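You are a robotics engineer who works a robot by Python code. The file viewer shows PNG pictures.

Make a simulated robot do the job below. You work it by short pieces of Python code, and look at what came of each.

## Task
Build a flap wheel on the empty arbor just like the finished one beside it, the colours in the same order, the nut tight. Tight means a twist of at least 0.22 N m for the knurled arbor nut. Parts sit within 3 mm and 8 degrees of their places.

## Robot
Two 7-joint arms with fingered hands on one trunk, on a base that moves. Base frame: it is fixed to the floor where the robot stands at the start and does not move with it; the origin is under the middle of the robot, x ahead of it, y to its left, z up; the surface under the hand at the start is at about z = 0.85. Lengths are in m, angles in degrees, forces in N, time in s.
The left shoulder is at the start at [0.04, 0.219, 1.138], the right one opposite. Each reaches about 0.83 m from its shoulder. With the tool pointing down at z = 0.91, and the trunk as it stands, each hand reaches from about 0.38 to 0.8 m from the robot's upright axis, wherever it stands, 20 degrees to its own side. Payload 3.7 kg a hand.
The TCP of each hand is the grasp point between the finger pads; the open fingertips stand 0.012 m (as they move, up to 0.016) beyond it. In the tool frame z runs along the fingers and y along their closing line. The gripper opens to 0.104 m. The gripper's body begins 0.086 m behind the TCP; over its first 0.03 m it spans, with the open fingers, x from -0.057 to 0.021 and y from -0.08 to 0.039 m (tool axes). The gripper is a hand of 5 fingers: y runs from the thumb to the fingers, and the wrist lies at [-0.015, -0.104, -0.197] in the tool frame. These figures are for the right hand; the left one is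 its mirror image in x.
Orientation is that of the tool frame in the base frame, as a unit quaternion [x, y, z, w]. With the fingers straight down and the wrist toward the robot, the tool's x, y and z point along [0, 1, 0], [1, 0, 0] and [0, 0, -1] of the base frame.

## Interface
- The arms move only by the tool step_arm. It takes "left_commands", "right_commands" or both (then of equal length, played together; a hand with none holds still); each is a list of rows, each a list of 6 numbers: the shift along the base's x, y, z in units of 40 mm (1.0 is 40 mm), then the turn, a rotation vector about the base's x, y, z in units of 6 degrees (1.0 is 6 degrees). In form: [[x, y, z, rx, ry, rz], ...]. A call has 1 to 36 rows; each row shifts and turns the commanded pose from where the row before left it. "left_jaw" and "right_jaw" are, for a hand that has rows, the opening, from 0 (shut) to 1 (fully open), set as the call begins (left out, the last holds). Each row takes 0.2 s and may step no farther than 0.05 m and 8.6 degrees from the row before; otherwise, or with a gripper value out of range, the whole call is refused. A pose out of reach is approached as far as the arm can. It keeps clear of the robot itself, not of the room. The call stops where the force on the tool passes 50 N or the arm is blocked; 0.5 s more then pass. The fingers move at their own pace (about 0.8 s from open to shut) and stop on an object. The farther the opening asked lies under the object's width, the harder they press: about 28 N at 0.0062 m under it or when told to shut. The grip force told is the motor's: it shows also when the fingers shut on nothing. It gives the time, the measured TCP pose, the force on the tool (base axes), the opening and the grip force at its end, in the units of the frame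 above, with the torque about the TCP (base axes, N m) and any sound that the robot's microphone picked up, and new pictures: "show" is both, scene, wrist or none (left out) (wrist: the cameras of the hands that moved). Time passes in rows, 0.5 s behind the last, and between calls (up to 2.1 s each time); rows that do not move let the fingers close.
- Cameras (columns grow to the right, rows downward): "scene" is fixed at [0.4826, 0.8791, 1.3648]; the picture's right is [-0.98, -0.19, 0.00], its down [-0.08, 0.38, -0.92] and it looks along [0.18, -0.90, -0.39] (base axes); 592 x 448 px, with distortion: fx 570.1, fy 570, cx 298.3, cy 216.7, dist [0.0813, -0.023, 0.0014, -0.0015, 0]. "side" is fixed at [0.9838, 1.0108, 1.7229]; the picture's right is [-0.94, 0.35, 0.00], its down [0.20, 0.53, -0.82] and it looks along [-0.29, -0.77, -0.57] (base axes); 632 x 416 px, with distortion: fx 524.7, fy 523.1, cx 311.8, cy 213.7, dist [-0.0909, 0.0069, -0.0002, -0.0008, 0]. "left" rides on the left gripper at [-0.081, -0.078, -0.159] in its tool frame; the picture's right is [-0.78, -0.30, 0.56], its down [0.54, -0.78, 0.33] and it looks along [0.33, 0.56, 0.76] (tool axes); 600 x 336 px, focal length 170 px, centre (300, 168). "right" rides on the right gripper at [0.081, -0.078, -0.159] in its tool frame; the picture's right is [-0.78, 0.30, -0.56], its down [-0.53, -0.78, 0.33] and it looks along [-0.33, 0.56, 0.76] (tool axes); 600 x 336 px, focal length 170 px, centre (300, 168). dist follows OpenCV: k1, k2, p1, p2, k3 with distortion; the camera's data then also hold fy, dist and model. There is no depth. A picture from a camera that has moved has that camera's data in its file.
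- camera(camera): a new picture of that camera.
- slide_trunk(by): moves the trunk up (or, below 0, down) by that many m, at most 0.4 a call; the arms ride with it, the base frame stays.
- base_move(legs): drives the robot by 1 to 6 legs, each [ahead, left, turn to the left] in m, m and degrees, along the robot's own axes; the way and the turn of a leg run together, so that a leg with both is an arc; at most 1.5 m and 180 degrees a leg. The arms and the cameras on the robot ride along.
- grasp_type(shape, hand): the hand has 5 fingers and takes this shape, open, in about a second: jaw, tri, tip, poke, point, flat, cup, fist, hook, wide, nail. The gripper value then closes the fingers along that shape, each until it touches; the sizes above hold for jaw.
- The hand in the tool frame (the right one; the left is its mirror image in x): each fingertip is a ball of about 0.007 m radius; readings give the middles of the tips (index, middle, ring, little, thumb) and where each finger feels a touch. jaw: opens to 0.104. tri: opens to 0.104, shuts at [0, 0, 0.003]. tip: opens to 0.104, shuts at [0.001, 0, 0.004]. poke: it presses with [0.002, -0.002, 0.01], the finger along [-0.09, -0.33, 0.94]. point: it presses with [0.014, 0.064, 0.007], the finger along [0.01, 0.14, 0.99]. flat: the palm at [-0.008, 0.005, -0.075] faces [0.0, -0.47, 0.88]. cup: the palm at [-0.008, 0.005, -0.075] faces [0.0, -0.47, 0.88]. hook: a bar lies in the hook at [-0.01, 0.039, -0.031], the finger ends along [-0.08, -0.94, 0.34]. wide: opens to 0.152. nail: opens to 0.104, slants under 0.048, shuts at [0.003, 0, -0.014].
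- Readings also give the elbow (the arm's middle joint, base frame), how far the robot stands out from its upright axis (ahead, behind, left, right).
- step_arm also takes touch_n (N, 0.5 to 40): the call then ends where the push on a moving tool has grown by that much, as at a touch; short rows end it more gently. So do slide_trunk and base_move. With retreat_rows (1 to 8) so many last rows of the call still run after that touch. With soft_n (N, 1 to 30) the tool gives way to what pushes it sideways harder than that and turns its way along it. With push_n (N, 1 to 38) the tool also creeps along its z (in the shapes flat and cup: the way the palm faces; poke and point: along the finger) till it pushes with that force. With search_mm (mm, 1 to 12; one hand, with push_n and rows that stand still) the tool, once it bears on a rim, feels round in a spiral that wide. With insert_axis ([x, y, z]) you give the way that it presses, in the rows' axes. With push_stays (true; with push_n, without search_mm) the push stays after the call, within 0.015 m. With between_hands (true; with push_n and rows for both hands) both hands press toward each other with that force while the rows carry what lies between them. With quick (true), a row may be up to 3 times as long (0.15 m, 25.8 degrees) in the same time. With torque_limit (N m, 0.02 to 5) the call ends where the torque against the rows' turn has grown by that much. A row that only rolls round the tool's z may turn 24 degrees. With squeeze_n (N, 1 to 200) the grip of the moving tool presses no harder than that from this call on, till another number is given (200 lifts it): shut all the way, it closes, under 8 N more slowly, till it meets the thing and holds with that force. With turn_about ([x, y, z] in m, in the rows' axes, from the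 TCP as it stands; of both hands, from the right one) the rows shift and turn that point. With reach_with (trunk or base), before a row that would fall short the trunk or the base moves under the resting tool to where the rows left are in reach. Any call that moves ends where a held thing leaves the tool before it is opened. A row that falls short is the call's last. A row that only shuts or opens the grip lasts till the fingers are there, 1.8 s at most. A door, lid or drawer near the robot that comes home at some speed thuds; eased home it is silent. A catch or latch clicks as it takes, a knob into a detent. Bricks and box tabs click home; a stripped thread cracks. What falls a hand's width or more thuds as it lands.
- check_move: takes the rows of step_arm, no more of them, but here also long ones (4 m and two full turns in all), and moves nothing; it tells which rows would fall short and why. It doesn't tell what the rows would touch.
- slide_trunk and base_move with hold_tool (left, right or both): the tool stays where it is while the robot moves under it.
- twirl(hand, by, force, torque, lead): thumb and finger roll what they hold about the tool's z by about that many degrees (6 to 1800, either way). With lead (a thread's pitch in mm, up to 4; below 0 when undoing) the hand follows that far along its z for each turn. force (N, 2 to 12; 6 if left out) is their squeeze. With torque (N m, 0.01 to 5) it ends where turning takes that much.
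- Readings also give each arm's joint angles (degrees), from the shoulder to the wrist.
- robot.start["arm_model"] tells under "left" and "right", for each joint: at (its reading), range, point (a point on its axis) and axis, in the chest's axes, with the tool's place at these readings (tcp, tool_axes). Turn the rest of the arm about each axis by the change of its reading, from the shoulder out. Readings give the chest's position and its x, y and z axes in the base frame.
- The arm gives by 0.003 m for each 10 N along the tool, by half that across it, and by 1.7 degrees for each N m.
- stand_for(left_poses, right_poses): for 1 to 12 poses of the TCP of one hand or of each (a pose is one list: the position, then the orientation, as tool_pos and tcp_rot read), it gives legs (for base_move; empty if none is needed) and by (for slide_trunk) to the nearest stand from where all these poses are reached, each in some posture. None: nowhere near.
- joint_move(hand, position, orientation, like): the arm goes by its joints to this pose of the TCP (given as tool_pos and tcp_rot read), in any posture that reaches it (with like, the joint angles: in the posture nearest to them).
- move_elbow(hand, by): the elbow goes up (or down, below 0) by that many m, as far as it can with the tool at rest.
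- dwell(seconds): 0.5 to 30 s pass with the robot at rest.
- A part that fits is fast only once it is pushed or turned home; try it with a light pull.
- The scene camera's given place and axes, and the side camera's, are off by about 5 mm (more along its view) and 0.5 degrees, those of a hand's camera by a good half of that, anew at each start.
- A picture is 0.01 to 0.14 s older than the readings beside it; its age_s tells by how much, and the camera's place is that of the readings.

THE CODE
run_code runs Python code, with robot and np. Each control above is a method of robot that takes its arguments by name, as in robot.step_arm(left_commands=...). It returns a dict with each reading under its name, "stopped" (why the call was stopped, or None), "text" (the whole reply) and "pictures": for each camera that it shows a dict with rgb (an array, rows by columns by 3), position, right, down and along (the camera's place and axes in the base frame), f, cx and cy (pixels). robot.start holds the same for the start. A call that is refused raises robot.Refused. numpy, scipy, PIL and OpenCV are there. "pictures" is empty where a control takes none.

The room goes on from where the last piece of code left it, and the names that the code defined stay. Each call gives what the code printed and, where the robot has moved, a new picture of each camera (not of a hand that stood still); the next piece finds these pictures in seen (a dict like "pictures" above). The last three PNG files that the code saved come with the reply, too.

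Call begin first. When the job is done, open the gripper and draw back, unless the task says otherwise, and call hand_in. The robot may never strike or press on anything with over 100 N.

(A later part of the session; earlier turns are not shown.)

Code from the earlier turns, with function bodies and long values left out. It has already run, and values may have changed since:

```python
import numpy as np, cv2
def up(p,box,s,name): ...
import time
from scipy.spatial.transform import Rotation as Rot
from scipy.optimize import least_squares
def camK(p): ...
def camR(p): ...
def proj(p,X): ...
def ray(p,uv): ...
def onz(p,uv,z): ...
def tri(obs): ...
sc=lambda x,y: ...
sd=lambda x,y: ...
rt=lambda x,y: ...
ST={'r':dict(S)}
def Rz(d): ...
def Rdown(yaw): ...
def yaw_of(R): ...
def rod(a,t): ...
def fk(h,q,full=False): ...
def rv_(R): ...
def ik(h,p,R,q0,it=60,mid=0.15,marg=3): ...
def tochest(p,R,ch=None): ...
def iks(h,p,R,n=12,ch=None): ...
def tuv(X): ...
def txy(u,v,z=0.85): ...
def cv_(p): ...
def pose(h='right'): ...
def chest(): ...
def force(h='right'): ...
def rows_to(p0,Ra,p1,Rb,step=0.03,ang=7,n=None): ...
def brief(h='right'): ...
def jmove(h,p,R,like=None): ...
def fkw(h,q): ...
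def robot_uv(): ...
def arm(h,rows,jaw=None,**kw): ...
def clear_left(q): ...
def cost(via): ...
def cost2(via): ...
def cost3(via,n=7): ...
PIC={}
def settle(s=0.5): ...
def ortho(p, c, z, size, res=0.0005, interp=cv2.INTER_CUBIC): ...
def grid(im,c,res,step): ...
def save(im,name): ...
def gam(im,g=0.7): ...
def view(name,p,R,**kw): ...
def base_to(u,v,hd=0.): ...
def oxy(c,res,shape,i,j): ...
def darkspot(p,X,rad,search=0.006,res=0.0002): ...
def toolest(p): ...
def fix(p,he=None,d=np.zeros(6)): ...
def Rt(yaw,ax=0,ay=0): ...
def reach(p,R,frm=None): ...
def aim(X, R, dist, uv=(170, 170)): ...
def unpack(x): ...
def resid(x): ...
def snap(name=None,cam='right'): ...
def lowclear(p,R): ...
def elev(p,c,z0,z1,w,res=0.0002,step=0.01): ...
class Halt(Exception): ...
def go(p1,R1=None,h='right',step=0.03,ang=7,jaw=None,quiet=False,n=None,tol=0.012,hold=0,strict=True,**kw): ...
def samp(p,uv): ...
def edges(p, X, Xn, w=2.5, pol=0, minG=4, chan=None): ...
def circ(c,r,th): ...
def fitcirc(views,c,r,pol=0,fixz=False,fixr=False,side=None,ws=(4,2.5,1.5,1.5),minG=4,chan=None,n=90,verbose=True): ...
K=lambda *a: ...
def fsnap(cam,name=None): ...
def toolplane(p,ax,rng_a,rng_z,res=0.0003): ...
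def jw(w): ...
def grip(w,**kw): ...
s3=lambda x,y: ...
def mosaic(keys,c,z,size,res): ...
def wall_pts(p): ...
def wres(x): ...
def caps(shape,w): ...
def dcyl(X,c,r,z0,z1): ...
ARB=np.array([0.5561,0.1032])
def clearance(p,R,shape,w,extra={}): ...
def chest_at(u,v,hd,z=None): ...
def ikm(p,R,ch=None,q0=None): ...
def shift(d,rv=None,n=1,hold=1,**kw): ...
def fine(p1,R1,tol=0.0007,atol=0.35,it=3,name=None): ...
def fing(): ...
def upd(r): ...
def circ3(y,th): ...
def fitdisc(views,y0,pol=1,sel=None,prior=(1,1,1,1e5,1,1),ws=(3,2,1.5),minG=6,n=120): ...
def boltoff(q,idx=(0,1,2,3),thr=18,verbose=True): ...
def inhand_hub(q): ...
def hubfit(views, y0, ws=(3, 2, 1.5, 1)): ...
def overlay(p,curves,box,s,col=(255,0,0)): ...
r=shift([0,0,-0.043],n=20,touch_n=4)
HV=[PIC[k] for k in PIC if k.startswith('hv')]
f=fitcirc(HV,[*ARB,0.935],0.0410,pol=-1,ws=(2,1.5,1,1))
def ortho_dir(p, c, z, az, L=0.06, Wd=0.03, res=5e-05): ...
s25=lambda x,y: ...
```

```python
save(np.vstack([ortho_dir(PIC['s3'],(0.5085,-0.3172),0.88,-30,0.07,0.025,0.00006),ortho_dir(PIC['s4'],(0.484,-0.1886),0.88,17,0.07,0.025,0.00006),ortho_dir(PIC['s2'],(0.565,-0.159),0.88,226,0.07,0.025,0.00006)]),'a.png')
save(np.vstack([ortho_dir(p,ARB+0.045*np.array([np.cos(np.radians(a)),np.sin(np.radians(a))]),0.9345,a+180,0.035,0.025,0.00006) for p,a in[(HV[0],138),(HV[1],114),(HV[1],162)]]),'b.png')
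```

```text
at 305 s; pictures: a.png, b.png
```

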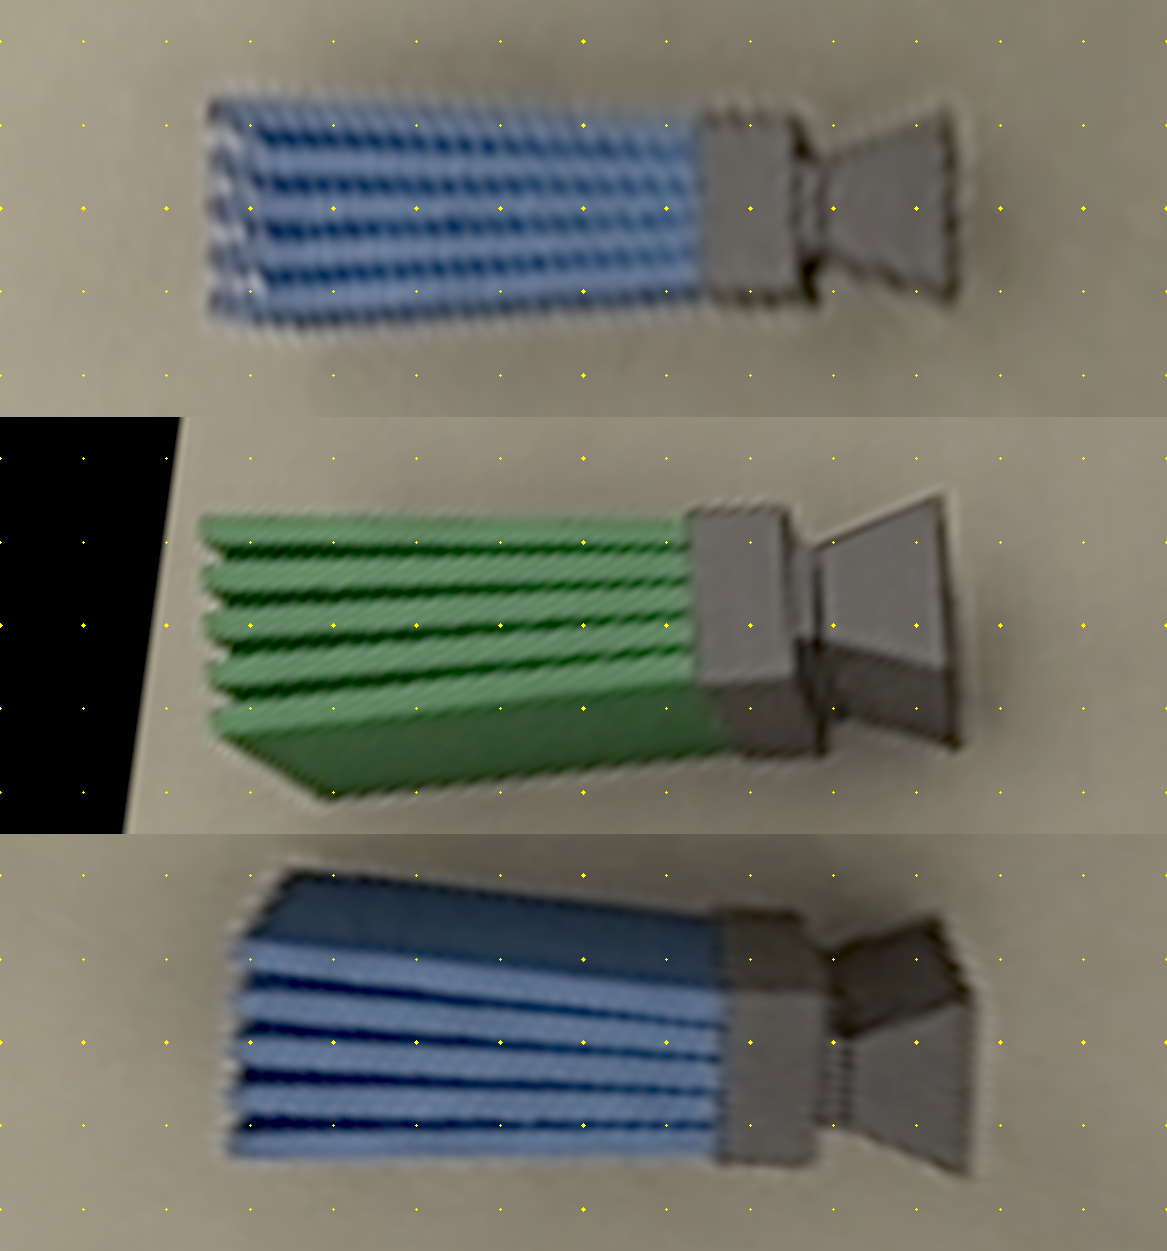

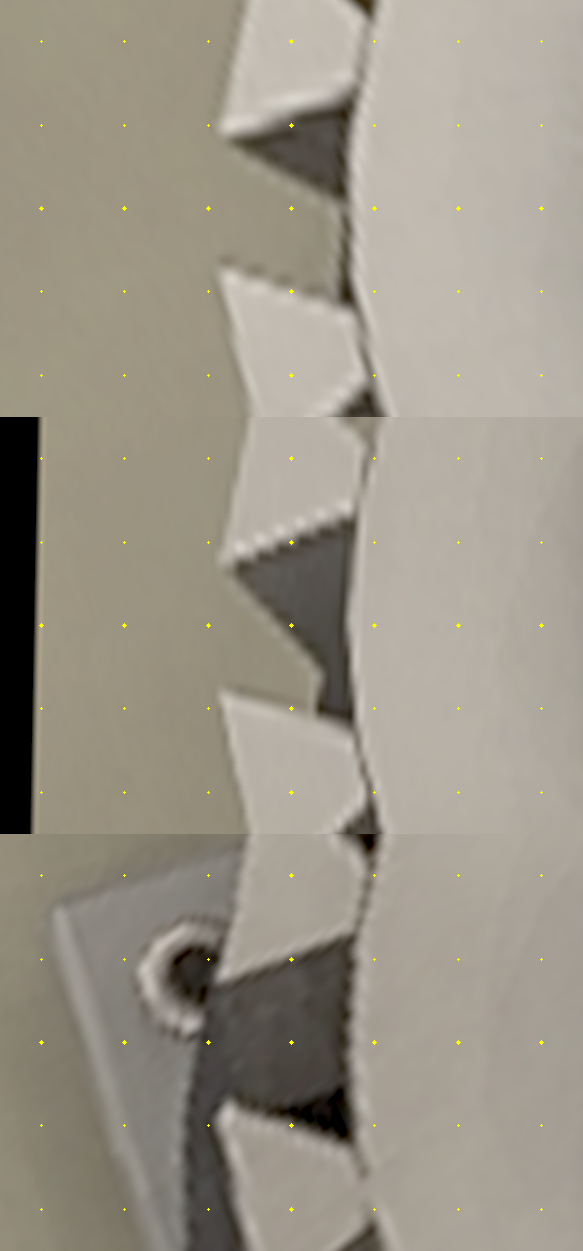

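```python
FP=dict(d=7.3,a0=5.3,a1=2.7,n=9.0,s=15.0,b=5.15,L=44.4,k0=2.05,k1=2.9,t=1.65,H=30.0)
def flap_prisms(F):
    def tr(x0,x1,l0,h0,l1,h1): return np.array([[x0,l0],[x1,l1],[x1,h1],[x0,h0]])*1e-3
    P=[(tr(0,F['d'],-F['a0'],F['a0'],-F['a1'],F['a1']),(0,1,2,3,4)),(tr(F['d'],F['n'],-F['a1'],F['a1'],-F['a1'],F['a1']),(0,1,2,3,4)),(tr(F['n'],F['s'],-F['b'],F['b'],-F['b'],F['b']),(0,5,6,7,8))]
    for k in range(-2,3):
        P.append((tr(F['s'],F['L'],k*F['k0']-F['t']/2,k*F['k0']+F['t']/2,k*F['k1']-F['t']/2,k*F['k1']+F['t']/2),(9,10 if k==-2 else 13,11,12 if k==2 else 13,13)))
    out=[]
    for poly,cl in P:
        V=np.r_[np.c_[poly,np.zeros(4)],np.c_[poly,np.full(4,F['H']*1e-3)]]; out.append((V,cl))
    return out
FACES=[[4,5,6,7],[0,1,5,4],[1,2,6,5],[2,3,7,6],[3,0,4,7]]
NCL=14
def render_ids(p,t,R,prisms,box,ss=6):
    x0,y0,x1,y1=box; ids=np.zeros(((y1-y0)*ss,(x1-x0)*ss),np.uint8)
    cl=R.T@(p['position']-t)
    allV=np.concatenate([V for V,_ in prisms]); uv=(proj(p,t+allV@R.T)-[x0,y0]+.5)*ss-.5; uv=np.round(uv*16).astype(np.int32).reshape(-1,8,2)
    cen=np.array([V.mean(0) for V,_ in prisms])
    # painter: groups along x, sheets along y
    gx=[abs(cl[0]-c[0]) if i<3 else abs(cl[0]-0.018) for i,c in enumerate(cen)]; order=sorted(range(len(prisms)),key=lambda i:(-round(gx[i],5),-abs(cl[1]-cen[i][1]*0.85)))
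    for i in order:
        V,c=prisms[i]
        for f,k in zip(FACES,c):
            a,b,d=V[f[0]],V[f[1]],V[f[3]]; e1=b-a;e2=d-a
            n=(e1[1]*e2[2]-e1[2]*e2[1],e1[2]*e2[0]-e1[0]*e2[2],e1[0]*e2[1]-e1[1]*e2[0]); w=cl-a
            if n[0]*w[0]+n[1]*w[1]+n[2]*w[2]>0: cv2.fillConvexPoly(ids,uv[i][f],int(k)+1,cv2.LINE_8,4)
    return ids
def cover(ids,ss,sig=0.45,ks=None):
    ks=np.unique(ids) if ks is None else ks
    h,w=ids.shape[0]//ss,ids.shape[1]//ss
    return ks,np.stack([cv2.GaussianBlur(cv2.resize((ids==k).astype(np.float32),(w,h),interpolation=cv2.INTER_AREA),(0,0),sig) for k in ks],-1)
def flapT(x):
    return x[:3],Rz(np.degrees(x[3]))@Rot.from_rotvec([x[4],x[5],0]).as_matrix()
GAMMA=1.0
class FV:
    def __init__(s,p,x,prisms,mask=None,pad=6,band=3):
        t,R=flapT(x); uv=proj(p,t+np.concatenate([V for V,_ in prisms])@R.T); H,W=p['rgb'].shape[:2]
        s.box=(int(max(0,uv[:,0].min()-pad)),int(max(0,uv[:,1].min()-pad)),int(min(W,uv[:,0].max()+pad+1)),int(min(H,uv[:,1].max()+pad+1)))
        x0,y0,x1,y1=s.box; s.p=p; s.I=p['rgb'][y0:y1,x0:x1].astype(np.float32); s.ss=6; s.mask=mask; s.band=band; s.sig=0.45
        yy,xx=np.mgrid[0:y1-y0,0:x1-x0]; xx=xx/(x1-x0)-.5; yy=yy/(y1-y0)-.5; s.B=np.stack([1+0*xx,xx,yy,xx*xx,xx*yy,yy*yy],-1)
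    def setup(s,x,prisms,blur=0):
        ids=render_ids(s.p,*flapT(x),prisms,s.box,s.ss); s.ks=np.arange(NCL+1); s.blur=blur
        s.Ib=cv2.GaussianBlur(s.I,(0,0),blur) if blur else s.I; s.sg=np.hypot(s.sig,blur)
        _,C=cover(ids,s.ss,s.sg,s.ks); k=int(2*(s.band+2*blur)+1)
        m=cv2.dilate((C[...,0]<0.7).astype(np.uint8),cv2.getStructuringElement(cv2.MORPH_ELLIPSE,(k,k)))>0
        x0,y0,x1,y1=s.box
        if s.mask is not None: m&=~s.mask[y0:y1,x0:x1]
        s.m=m; A=np.concatenate([C[...,:1]*s.B,C[...,1:]],-1)[m]; Y=s.Ib[m]; w=np.ones(len(Y))
        # colours, softly tied to their group's mean
        nb=6; L=np.zeros((0,A.shape[1]))
        for grp in(range(0,9),range(9,14)):
            for g in grp:
                row=np.zeros(A.shape[1]); row[[nb+j for j in grp]]=-1/len(grp); row[nb+g]+=1; L=np.r_[L,[row*0.5]]
        L=np.r_[L,np.eye(A.shape[1])[1:6]*0.3]
        for i in range(3):
            col=np.linalg.lstsq(np.r_[A*w[:,None],L],np.r_[Y*w[:,None],np.zeros((len(L),3))],rcond=None)[0]
            e=np.linalg.norm(A@col-Y,axis=1); w=1/np.sqrt(1+(e/15)**2)
        s.col=col; s.w=w; s.bg=s.B@col[:6]; s.lut=np.zeros((256,4),np.float32); s.lut[1:NCL+1,:3]=col[6:]; s.lut[0,3]=1; s.err=float(np.mean(np.minimum(e,40)))
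    def img(s,x,prisms):
        ids=render_ids(s.p,*flapT(x),prisms,s.box,s.ss); h,w=s.I.shape[:2]
        im=cv2.GaussianBlur(cv2.resize(s.lut[ids],(w,h),interpolation=cv2.INTER_AREA),(0,0),s.sg)
        return im[...,:3]+im[...,3:]*s.bg
    def res(s,x,prisms): return ((s.img(x,prisms)-s.Ib)[s.m]*s.w[:,None]).ravel()/25
STEP=np.array([2e-4,2e-4,2e-4,0.008,0.012,0.008])
def fitflap(views,x0,sd,masks=None,blurs=(2,1.5,1,1,.6,0,0,0),prisms=None,xp=None,extra=None,pad=8):
    prisms=prisms or PR; x=np.array(x0,float); xp=x.copy() if xp is None else np.array(xp); sd=np.array(sd,float); free=np.where(sd>0)[0]
    V=[FV(p,x,prisms,None if masks is None else masks[i],pad) for i,p in enumerate(views)]
    for b in blurs:
        for v in V: v.setup(x,prisms,b)
        f=lambda y:np.concatenate([v.res(y,prisms) for v in V]+[(y-xp)[free]/sd[free]]+([extra(y)] if extra else []))
        r=f(x); J=np.stack([(f(x+np.eye(6)[j]*STEP[j])-f(x-np.eye(6)[j]*STEP[j]))/2 for j in free],1)
        d=np.linalg.lstsq(J,-r,rcond=None)[0]; best=(r@r,0)
        for a in(1,2):
            y=x.copy(); y[free]+=a*d*STEP[free]; rr=f(y)
            if rr@rr<best[0]: best=(rr@rr,a)
        x[free]+=best[1]*d*STEP[free]
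    for v in V: v.setup(x,prisms,0)
    sg=np.zeros(6); sg[free]=np.sqrt(np.diag(np.linalg.inv(J.T@J)))*STEP[free]
    return x,V,sg
def showfit(V,x,prisms=None,s=8):
    out=[]
    for v in V:
        a=v.I; b=v.img(x,prisms or PR); b=np.where(v.m[...,None],b,a*0.5); d=np.clip(128+2*(a-b)*v.m[...,None],0,255)
        out.append(np.hstack([cv2.resize(z,None,fx=s,fy=s,interpolation=cv2.INTER_CUBIC) for z in(np.clip(a*1.6,0,255),np.clip(b*1.6,0,255),d)]))
    W=max(o.shape[1] for o in out); return np.vstack([np.pad(o,((0,4),(0,W-o.shape[1]),(0,0))) for o in out])
PR=flap_prisms(FP)
def x_from(c,rootaz,z=0.85):
    a=np.radians(rootaz+180); return np.array([c[0]-0.0222*np.cos(a),c[1]-0.0222*np.sin(a),z,a,0,0])
t0=time.time()
x,V,sg=fitflap(K('s2','s4','s1'),x_from((0.565,-0.159),226),[.01,.01,.003,.3,0,0]); print(x,sg,[v.err for v in V],time.time()-t0)
save(showfit(V,x,s=5),'a.png')
```

```text
[ 0.5469 -0.174   0.8503  7.0381  0.      0.    ] [0.     0.     0.0001 0.001  0.     0.    ] [9.297420050692022, 9.218598070440024, 15.671118881585732] 2.0018601417541504
at 305 s; pictures: a.png
```

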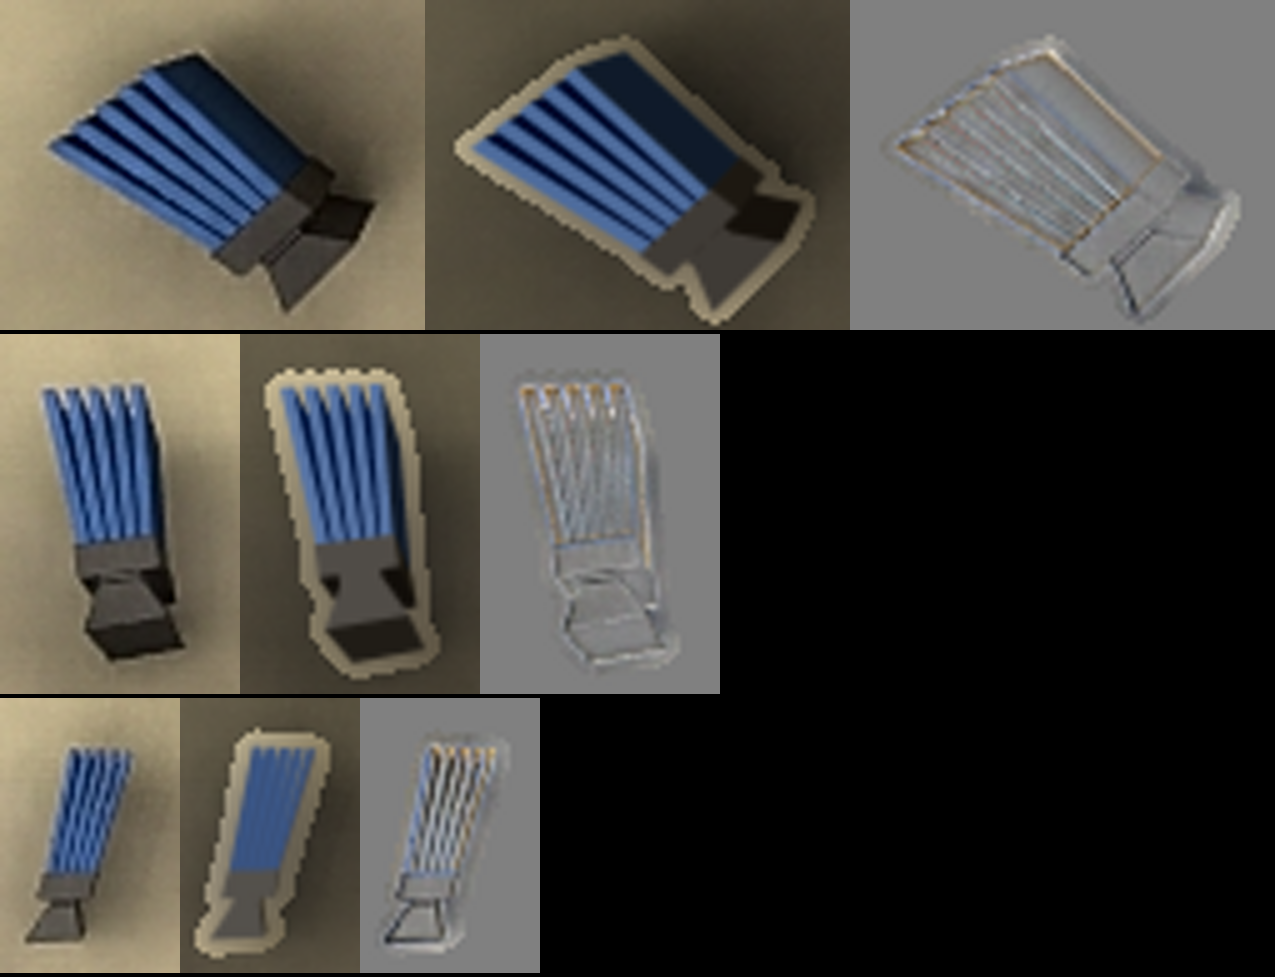

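```python
CAMM=dict(g=2.0,sig=0.4,ua=0.6,us=1.0)
def _setup2(s,x,prisms,blur=0):
    _setup1(s,x,prisms,blur)
    g=CAMM['g']; s.lut[:,:3]=(np.clip(s.lut[:,:3],2,255)/255)**g; s.bgl=(np.clip(s.bg,2,255)/255)**g
    e=np.linalg.norm((s.img(x,prisms)-s.Ib)[s.m],axis=1); s.w=1/np.sqrt(1+(e/15)**2); s.err=float(np.mean(np.minimum(e,40)))
def _img2(s,x,prisms):
    ids=render_ids(s.p,*flapT(x),prisms,s.box,s.ss); h,w=s.I.shape[:2]
    im=cv2.GaussianBlur(cv2.resize(s.lut[ids],(w,h),interpolation=cv2.INTER_AREA),(3,3),CAMM['sig'])
    im=(255*np.maximum(im[...,:3]+im[...,3:]*s.bgl,1e-6)**(1/CAMM['g'])).astype(np.float32)
    im=im+CAMM['ua']*(im-cv2.GaussianBlur(im,(0,0),CAMM['us']))
    return cv2.GaussianBlur(im,(0,0),s.blur) if s.blur else im
if '_setup1' not in globals(): _setup1=FV.setup
FV.setup=_setup2; FV.img=_img2
sets=[('s2',(0.565,-0.159),223),('s4',(0.565,-0.159),223),('s4',(0.484,-0.1886),17),('s3',(0.5085,-0.3172),-30),('s3',(0.617,-0.247),165),('s4',(0.5085,-0.3172),-30),('l3',(0.555,0.347),167),('p1',(0.555,0.347),167),('h3',(0.705,0.0),-55),('c4',(0.51,-0.035),158),('s2',(0.617,-0.247),165)]
FS=[]
for k,c,az in sets:
    x,V,sg=fitflap([PIC[k]],x_from(c,az),[.01,.01,0,.3,0,0],blurs=(3,2,1.5,1,1,.6,0,0),pad=14); print(k,x[:2],np.degrees(x[3]).round(1),round(V[0].err,1)); FS.append([x,V[0]])
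save(showfit([FS[8][1]],FS[8][0],s=5),'a.png')
```

```text
s2 [ 0.5469 -0.1739] 403.2 11.8
s4 [ 0.547  -0.1739] 403.3 12.0
s4 [ 0.504  -0.1799] 200.1 10.6
s3 [ 0.5276 -0.328 ] 150.2 13.6
s3 [ 0.5982 -0.2414] 337.0 18.7
s4 [ 0.528  -0.3264] 150.5 13.0
l3 [0.5313 0.3536] 347.0 10.7
p1 [0.5319 0.3539] 348.0 13.6
h3 [ 0.7225 -0.0229] 123.2 12.3
c4 [ 0.4881 -0.0236] 332.4 12.8
s2 [ 0.5974 -0.2438] 344.1 13.6
at 305 s; pictures: a.png
```

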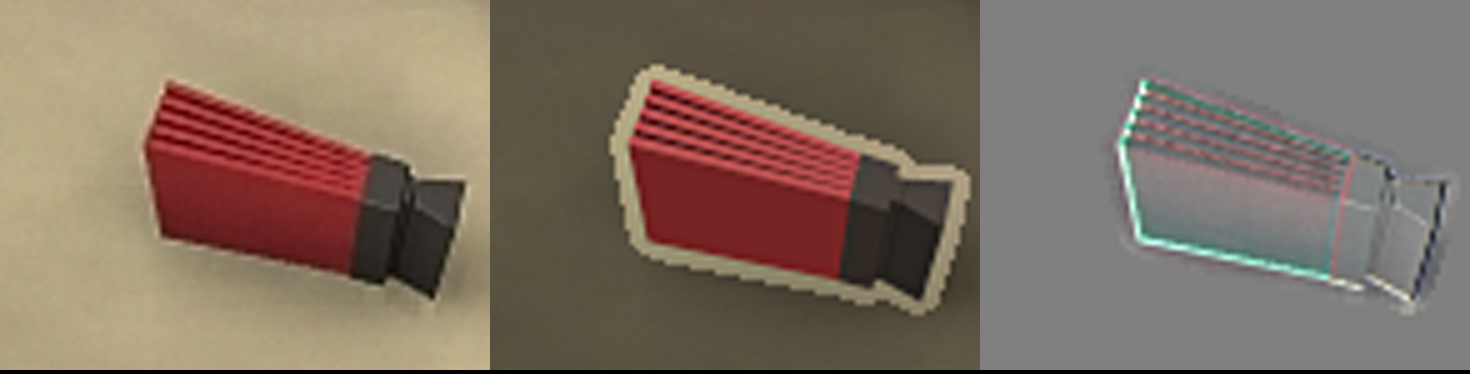

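```python
YC=np.array([[0.299,0.587,0.114],[0.5,-0.419,-0.081],[-0.169,-0.331,0.5]],np.float32)
def _res2(s,x,prisms):
    d=(s.img(x,prisms)-s.Ib)@YC.T
    d[...,1:]=cv2.GaussianBlur(np.ascontiguousarray(d[...,1:]*s.m[...,None]),(0,0),1.0)*0.8
    return (d[s.m]*s.w[:,None]).ravel()/15
FV.res=_res2
FS2=[f for i,f in enumerate(FS) if i!=4]
names=list(FP); cn=['sig','ua']
for it in range(7):
    PR=flap_prisms(FP)
    for x,v in FS2: v.setup(x,PR,0)
    def allres(F): pr=flap_prisms(F); return np.concatenate([v.res(x,pr) for x,v in FS2])
    rs=[v.res(x,PR) for x,v in FS2]; r=np.concatenate(rs); offs=np.cumsum([0]+[len(a) for a in rs]); cols=[];stp=[]
    for k in names:
        h=0.08 if k in('k0','k1','t') else 0.3 if k=='H' else 0.15
        cols.append((allres({**FP,k:FP[k]+h})-allres({**FP,k:FP[k]-h}))/2); stp.append(h)
    for k in cn:
        v0=CAMM[k]; CAMM[k]=v0+.05; a=allres(FP); CAMM[k]=v0-.05; b=allres(FP); CAMM[k]=v0; cols.append((a-b)/2)
    for i,(x,v) in enumerate(FS2):
        for j in(0,1,3):
            c=np.zeros(len(r)); e=np.eye(6)[j]*STEP[j]; c[offs[i]:offs[i+1]]=(v.res(x+e,PR)-v.res(x-e,PR))/2; cols.append(c)
    J=np.stack(cols,1); d=np.linalg.solve(J.T@J+3*np.eye(J.shape[1]),-J.T@r)
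    for i,k in enumerate(names): FP[k]+=d[i]*stp[i]
    for i,k in enumerate(cn): CAMM[k]=max(0.2,CAMM[k]+d[len(names)+i]*.05)
    for i,(x,v) in enumerate(FS2): x[[0,1,3]]+=d[len(names)+2+3*i:][:3]*STEP[[0,1,3]]
    print(round(r@r),{k:round(float(v),2) for k,v in FP.items()},{k:round(float(v),2) for k,v in CAMM.items()})
PR=flap_prisms(FP)
for x,v in FS2: v.setup(x,PR,0)
save(showfit([FS2[7][1]],FS2[7][0],s=5),'a.png')
```

```text
1618 {'d': 7.35, 'a0': 5.38, 'a1': 2.73, 'n': 9.04, 's': 15.06, 'b': 5.21, 'L': 44.43, 'k0': 2.04, 'k1': 2.9, 't': 1.56, 'H': 29.91} {'g': 2.0, 'sig': 0.43, 'ua': 0.47, 'us': 1.0}
1501 {'d': 7.36, 'a0': 5.44, 'a1': 2.75, 'n': 9.07, 's': 15.14, 'b': 5.26, 'L': 44.46, 'k0': 2.02, 'k1': 2.91, 't': 1.47, 'H': 29.81} {'g': 2.0, 'sig': 0.43, 'ua': 0.37, 'us': 1.0}
1463 {'d': 7.4, 'a0': 5.46, 'a1': 2.79, 'n': 9.11, 's': 15.2, 'b': 5.28, 'L': 44.49, 'k0': 2.02, 'k1': 2.91, 't': 1.43, 'H': 29.69} {'g': 2.0, 'sig': 0.4, 'ua': 0.27, 'us': 1.0}
1434 {'d': 7.45, 'a0': 5.46, 'a1': 2.79, 'n': 9.15, 's': 15.2, 'b': 5.29, 'L': 44.5, 'k0': 2.02, 'k1': 2.91, 't': 1.4, 'H': 29.64} {'g': 2.0, 'sig': 0.38, 'ua': 0.2, 'us': 1.0}
1421 {'d': 7.47, 'a0': 5.47, 'a1': 2.79, 'n': 9.15, 's': 15.23, 'b': 5.29, 'L': 44.48, 'k0': 2.02, 'k1': 2.91, 't': 1.39, 'H': 29.6} {'g': 2.0, 'sig': 0.35, 'ua': 0.2, 'us': 1.0}
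1420 {'d': 7.51, 'a0': 5.48, 'a1': 2.78, 'n': 9.17, 's': 15.31, 'b': 5.3, 'L': 44.49, 'k0': 2.02, 'k1': 2.91, 't': 1.38, 'H': 29.53} {'g': 2.0, 'sig': 0.34, 'ua': 0.2, 'us': 1.0}
1417 {'d': 7.53, 'a0': 5.5, 'a1': 2.78, 'n': 9.18, 's': 15.35, 'b': 5.3, 'L': 44.49, 'k0': 2.03, 'k1': 2.91, 't': 1.39, 'H': 29.46} {'g': 2.0, 'sig': 0.32, 'ua': 0.2, 'us': 1.0}
at 305 s; pictures: a.png
```

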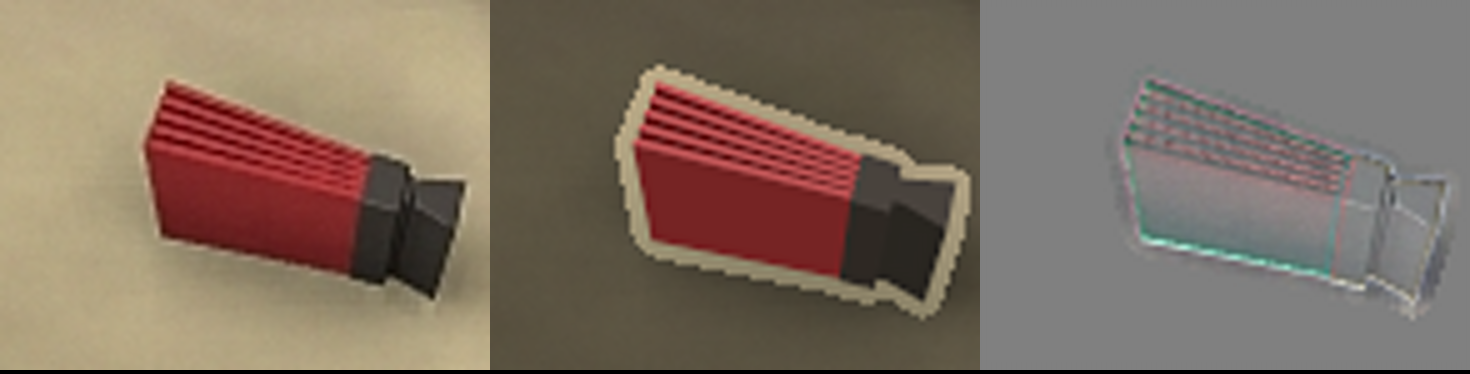

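```python
HG=np.array([0.0493,0.00385,0.0414,0.00635,0.0416])  # mouth r, mouth half-width, base r, base half-width, disc r
def hub_edges(y,G=None):
    G=HG if G is None else G
    P=[];Tn=[];N=[];sl=[];kind=[]
    for k in range(15):
        a=y[3]+np.radians(24*k); e=np.array([np.cos(a),np.sin(a)]); t=np.array([-e[1],e[0]])
        a2=a+np.radians(24); e2=np.array([np.cos(a2),np.sin(a2)]); t2=np.array([-e2[1],e2[0]])
        segs=[(e*G[2]+t*G[3],e*G[0]+t*G[1],-t,0),(e*G[2]-t*G[3],e*G[0]-t*G[1],t,0),(e*G[0]+t*G[1],e2*G[0]-t2*G[1],e+e2,1)]
        for A,B,n,kd in segs:
            for s in((0.25,0.42,0.58,0.75) if kd==0 else (0.25,0.5,0.75)):
                P.append(A+(B-A)*s);Tn.append(B-A);N.append(n);sl.append(k);kind.append(kd)
        for da in(-0.08,-0.027,0.027,0.08):
            ee=np.array([np.cos(a+da),np.sin(a+da)]); P.append(ee*G[4]);Tn.append([-ee[1],ee[0]]);N.append(ee);sl.append(k);kind.append(2)
    P=np.c_[np.array(P)+y[:2],np.full(len(P),y[2])]; u3=lambda v:np.c_[np.array(v)/np.linalg.norm(v,axis=1)[:,None],np.zeros(len(v))]
    return P,u3(Tn),u3(N),np.array(sl),np.array(kind)
def hub_meas(p,y,w,filled=(),G=None,mask=None,minG=9):
    P,Tn,N,sl,kind=hub_edges(y,G)
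    m,nn,ok,g=edges(p,np.stack([P,P+Tn*1e-4],1),P+N*5e-4,w,-1,minG)
    ok&=~(np.isin(sl,list(filled))&(kind!=1)&False)
    if mask is not None:
        a=proj(p,P); H,W=mask.shape; ok&=~mask[a[:,1].round().clip(0,H-1).astype(int),a[:,0].round().clip(0,W-1).astype(int)]
    return m,nn,ok
ys=[np.array([0.5568,0.1036,0.9345,np.radians(-6.0)]) for p in HV]
for w in(2.5,1.5,1,1):
    M=[hub_meas(p,y,w) for p,y in zip(HV,ys)]
    def f(z):
        G=z[:5]; out=[]
        for i,(p,(m,nn,ok)) in enumerate(zip(HV,M)):
            y=np.r_[z[7+3*i:10+3*i]+[0,0,z[5]],z[6]]; out.append(((proj(p,hub_edges(y,G)[0])-m)*nn).sum(1)[ok])
        D=z[7:].reshape(-1,3); return np.concatenate(out+[(D[:,2]/0.0004)*0.3,((D[:,:2]-D[:,:2].mean(0))/0.0004*0.3).ravel(),[(G[2]-np.sqrt(G[4]**2-G[3]**2))*1e5]])
    z0=np.r_[HG,np.mean([y[2] for y in ys]),ys[0][3],np.ravel([[y[0],y[1],0] for y in ys])]
    s=least_squares(f,z0,x_scale=1e-3,loss='cauchy',f_scale=0.25); z=s.x; HG=z[:5].copy(); ys=[np.r_[z[7+3*i:10+3*i]+[0,0,z[5]],z[6]] for i in range(len(HV))]
    print(HG*1e3,z[5],np.degrees(z[6]),[int(a[2].sum()) for a in M],np.median(np.abs(s.fun)))
print(np.array(ys))
HY=np.mean(ys,0)
def hub_curves(y):
    out=[]
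    for k in range(15):
        R=Rz(np.degrees(y[3])+24*k); G=HG
        out.append(y[:3]+np.array([[G[0],-G[1],0],[G[2],-G[3],0],[G[4],0,0],[G[2],G[3],0],[G[0],G[1],0],Rz(24)@[G[0],-G[1],0]])@R.T)
    return out
save(overlay(HV[1],hub_curves(ys[1]),(20,110,220,250),7),'a.png')
```

```text
code61:31: RuntimeWarning: invalid value encountered in sqrt
  D=z[7:].reshape(-1,3); return np.concatenate(out+[(D[:,2]/0.0004)*0.3,((D[:,:2]-D[:,:2].mean(0))/0.0004*0.3).ravel(),[(G[2]-np.sqrt(G[4]**2-G[3]**2))*1e5]])
[49.7261  3.6551 41.2971  6.6272 41.8255] 0.933673653643086 -5.849598102781903 [216, 209, 217, 209] 0.10958400046808098
[49.7097  3.6378 41.2862  6.632  41.8155] 0.9336561486838892 -5.846143922582496 [219, 208, 204, 207] 0.09869776239203651
[49.7189  3.6395 41.2989  6.6298 41.8276] 0.9336308208273966 -5.845813706526975 [193, 190, 183, 196] 0.0880794354813262
[49.7108  3.6462 41.2898  6.6268 41.8183] 0.9336532807242495 -5.849086795714653 [191, 198, 186, 199] 0.0890200503490914
[[ 0.5566  0.1036  0.934  -0.1021]
 [ 0.5566  0.1035  0.9334 -0.1021]
 [ 0.5569  0.1038  0.9331 -0.1021]
 [ 0.5568  0.1032  0.9338 -0.1021]]
at 305 s; pictures: a.png
```

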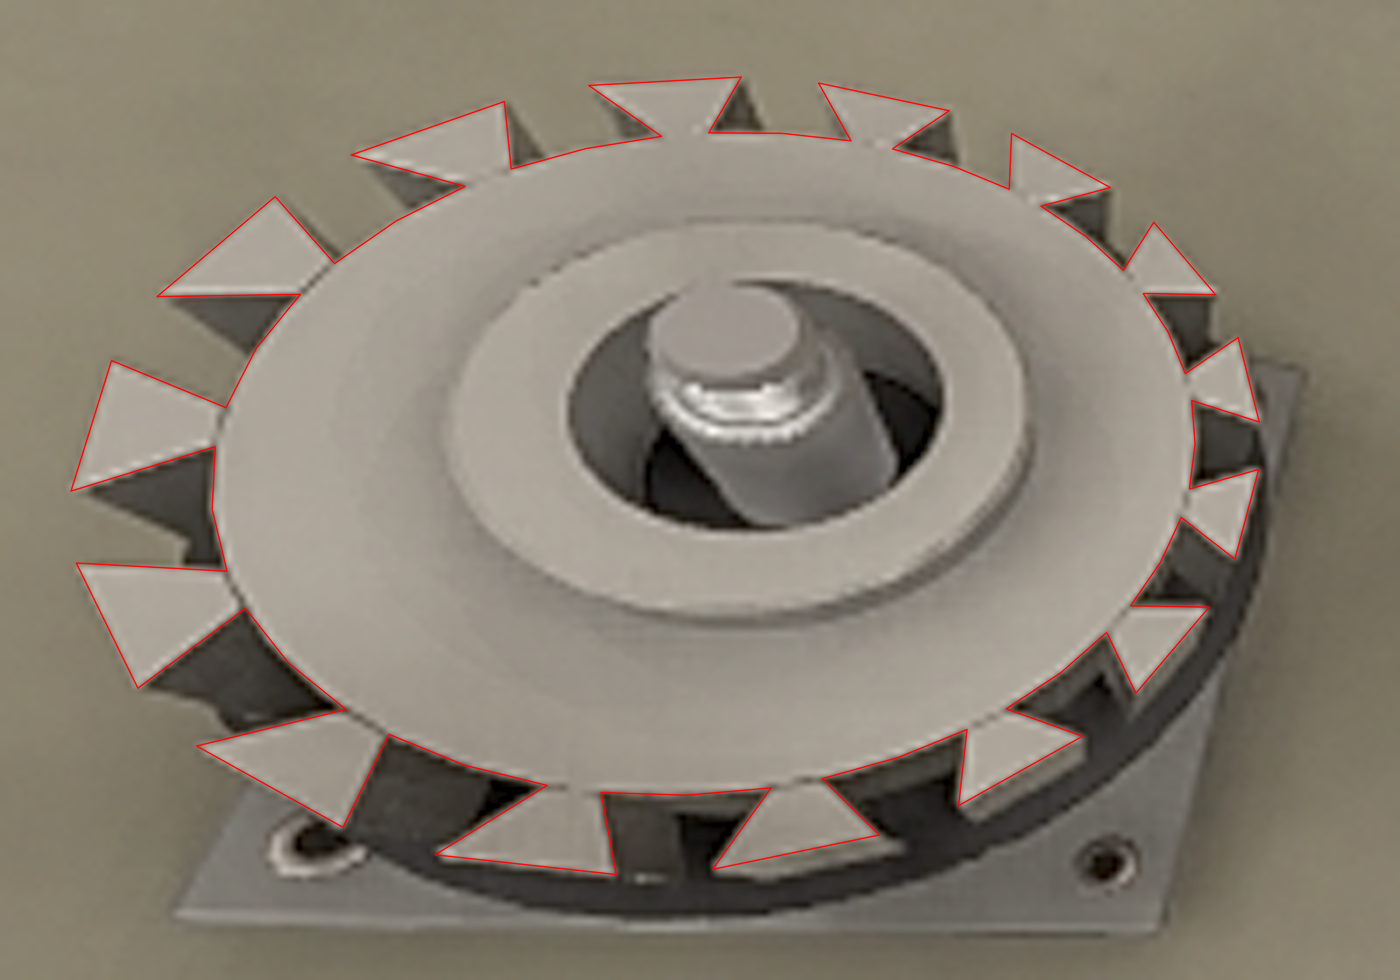

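```python
def flap_tcp(x,sign=1,xf=0.025,dz=0.0275):
    a=np.degrees(x[3]); e=np.array([np.cos(x[3]),np.sin(x[3]),0])
    yaw=(a+180-90*sign+90)%360-90
    return np.r_[x[:2],0.85+dz]+e*xf,Rdown(yaw),yaw
upd(robot.grasp_type(shape='tri',hand='right')); grip(0.027)
x=np.array([0.4881,-0.0236,0.85,np.radians(332.4),0,0]); pg,R,yaw=flap_tcp(x); print(pg,yaw,clearance(pg,R,'tri',0.027,{'wheel':(ARB,0.055,0.85,0.935)}))
go(pg+[0,0,0.11],R); go(pg+[0,0,0.04],R,step=0.02)
q=fine(pg+[0,0,0.04],R,tol=0.001,name='g1')
def handmask(q,shape=None,w=None,grow=2.0,part=None):
    P,Rr=caps(shape or ST['r']['right_shape'],ST['r']['right_width'] if w is None else w); 
    m=np.zeros((336,600),np.uint8); P=P.reshape(-1,6,3);Rr=Rr.reshape(-1,6)
    for i,(seg,rr) in enumerate(zip(P,Rr)):
        if i==16 or (part=='thumb' and i>2) or (part=='fingers' and i<=2): continue
        for t in np.linspace(0,1,14):
            c=q['tp']+q['tR']@(seg[0]*(1-t)+seg[-1]*t); d=(c-q['position'])@q['along']
            if d<0.03: continue
            uv=proj(q,c)[0]; cv2.circle(m,(int(uv[0]*4),int(uv[1]*4)),int(4*(170*(rr[0]*(1-t)+rr[-1]*t)/d+grow)),1,-1,cv2.LINE_8,2)
    return m>0
m=handmask(q)
x,V,sg=fitflap([q],x,[.01,.01,0,.3,0,0],masks=[m]); print(x,np.degrees(x[3]),V[0].err)
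save(showfit(V,x,s=6),'a.png')
im=q['rgb'].copy(); im[m]=im[m]*0.6+[80,0,0]; up(im,(200,120,400,280),5,'b.png')
```

```text
[ 0.5103 -0.0352  0.8775] 62.39999999999998 {'wall': 254.2, 'pat': 283.2, 'arb': 85.9, 'wheel': 38.9}
r t 309.3 p [ 0.5095 -0.0331  0.9857] yaw 62.4 z [ 0.01   0.001 -1.   ] F [-0.3  0.1 -0.4] M [-0.    0.01 -0.02] w 0.028 gf 0.1 q [80, 75, -84, 120, 99, -53, -21]  
r t 310.5 p [ 0.5089 -0.0367  0.9172] yaw 62.6 z [-0.004 -0.004 -1.   ] F [ 0.1  0.1 -0.2] M [ 0.02 -0.    0.01] w 0.028 gf 0.0 q [74, 73, -90, 117, 94, -45, -24]  
[ 0.4888 -0.0239  0.85    5.8011  0.      0.    ] 332.38045492128634 8.048361778259277
at 314 s; pictures: scene, right, side, a.png, b.png
```

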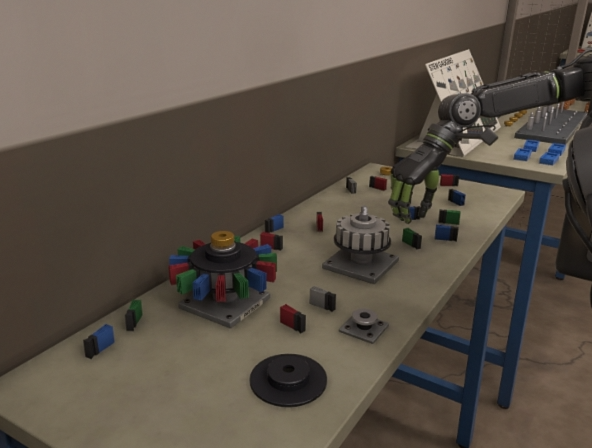

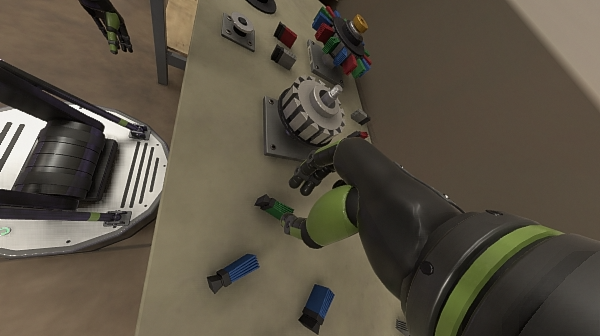

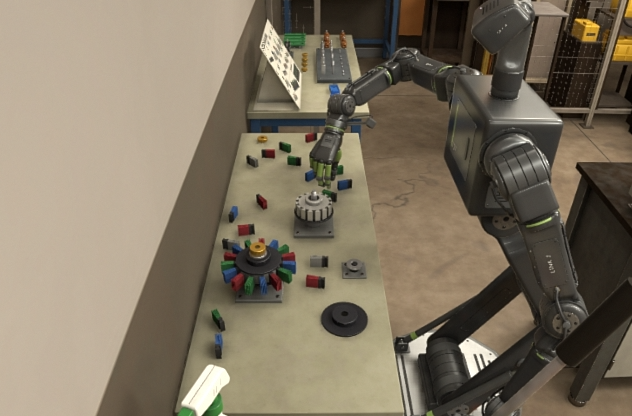

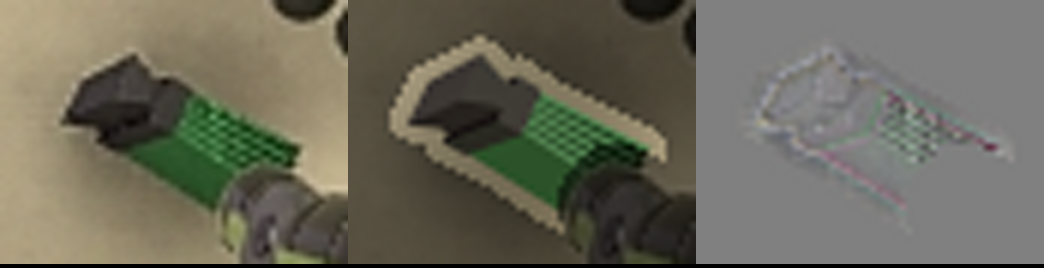

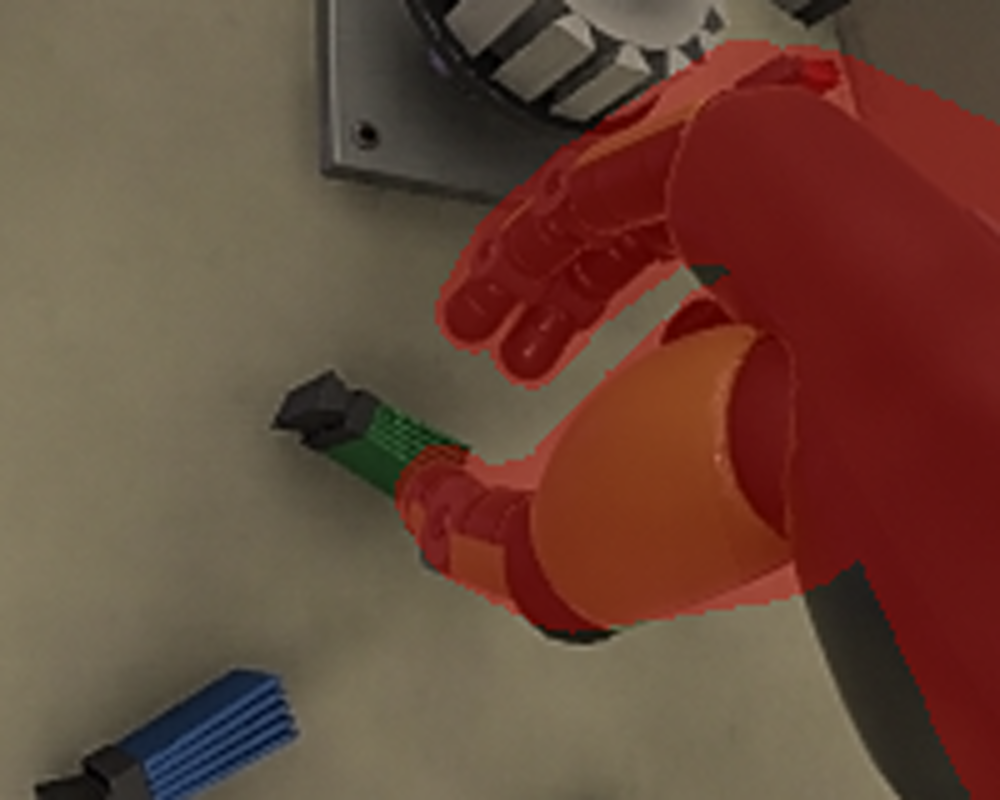

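```python
pg,R,yaw=flap_tcp(x); d=pg-q['tp']; print(d)
shift(np.r_[d[:2],0],rv=np.degrees(rv_(R@q['tR'].T)))
r=shift([0,0,d[2]],n=8,touch_n=3); settle(); brief(); 
q1=snap('g2'); print(q1['tp']-pg)
grip(0.0,squeeze_n=14); settle(); brief(); fing(); q2=snap('g3'); print(q2['tp']-pg)
shift([0,0,0.02],n=3); shift([0,0,0.08],n=4); settle(); brief(); fing(); q3=snap('g4')
save(np.hstack([gam(cv2.resize(PIC[k]['rgb'][165:235,255:325],None,fx=8,fy=8,interpolation=cv2.INTER_CUBIC)) for k in('g2','g3','g4')]),'a.png')
```

```text
[ 0.0005 -0.0009 -0.04  ]
r t 317.1 p [ 0.5122 -0.0371  0.8769] yaw 62.5 z [ 0.004  0.002 -1.   ] F [ 0.3 -0.5 -0.4] M [0.01 0.04 0.01] w 0.028 gf 0.0 q [73, 71, -95, 114, 92, -38, -26]  
[ 0.0009 -0.0021  0.0003]
r t 319.5 p [ 0.5122 -0.0372  0.8769] yaw 62.5 z [ 0.004  0.002 -1.   ] F [-0.2  0.3  0.2] M [0.04 0.   0.04] w 0.0077 gf 13.5 q [73, 71, -95, 114, 92, -38, -26]  
 tips [[0.0082, 0.0081, 0.0036], [-0.0085, 0.0096, 0.0043], [-0.0246, -0.0055, -0.0641], [-0.0367, -0.0072, -0.0687], [0.0008, -0.0115, 0.0021]] touch [[0.0077, 0.0042, 0.0029], [-0.0092, 0.0057, 0.0029], None, None, [-0.0002, -0.0071, 0.0028]]
[ 0.001  -0.0022  0.0003]
r t 323.2 p [ 0.5099 -0.0377  0.9783] yaw 62.4 z [-0.    -0.004 -1.   ] F [ 0.5  0.4 -0.1] M [ 0.02 -0.02 -0.01] w 0.0077 gf 13.8 q [82, 74, -87, 119, 99, -53, -22]  
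 tips [[0.0082, 0.0081, 0.0036], [-0.0085, 0.0096, 0.0043], [-0.0248, -0.0041, -0.0663], [-0.0365, -0.0057, -0.0692], [0.0008, -0.0115, 0.0021]] touch [[0.008, 0.0038, 0.0038], [-0.0081, 0.0049, 0.0032], None, None, [-0.0009, -0.0076, 0.0029]]
at 323 s; pictures: scene, right, side, a.png
```

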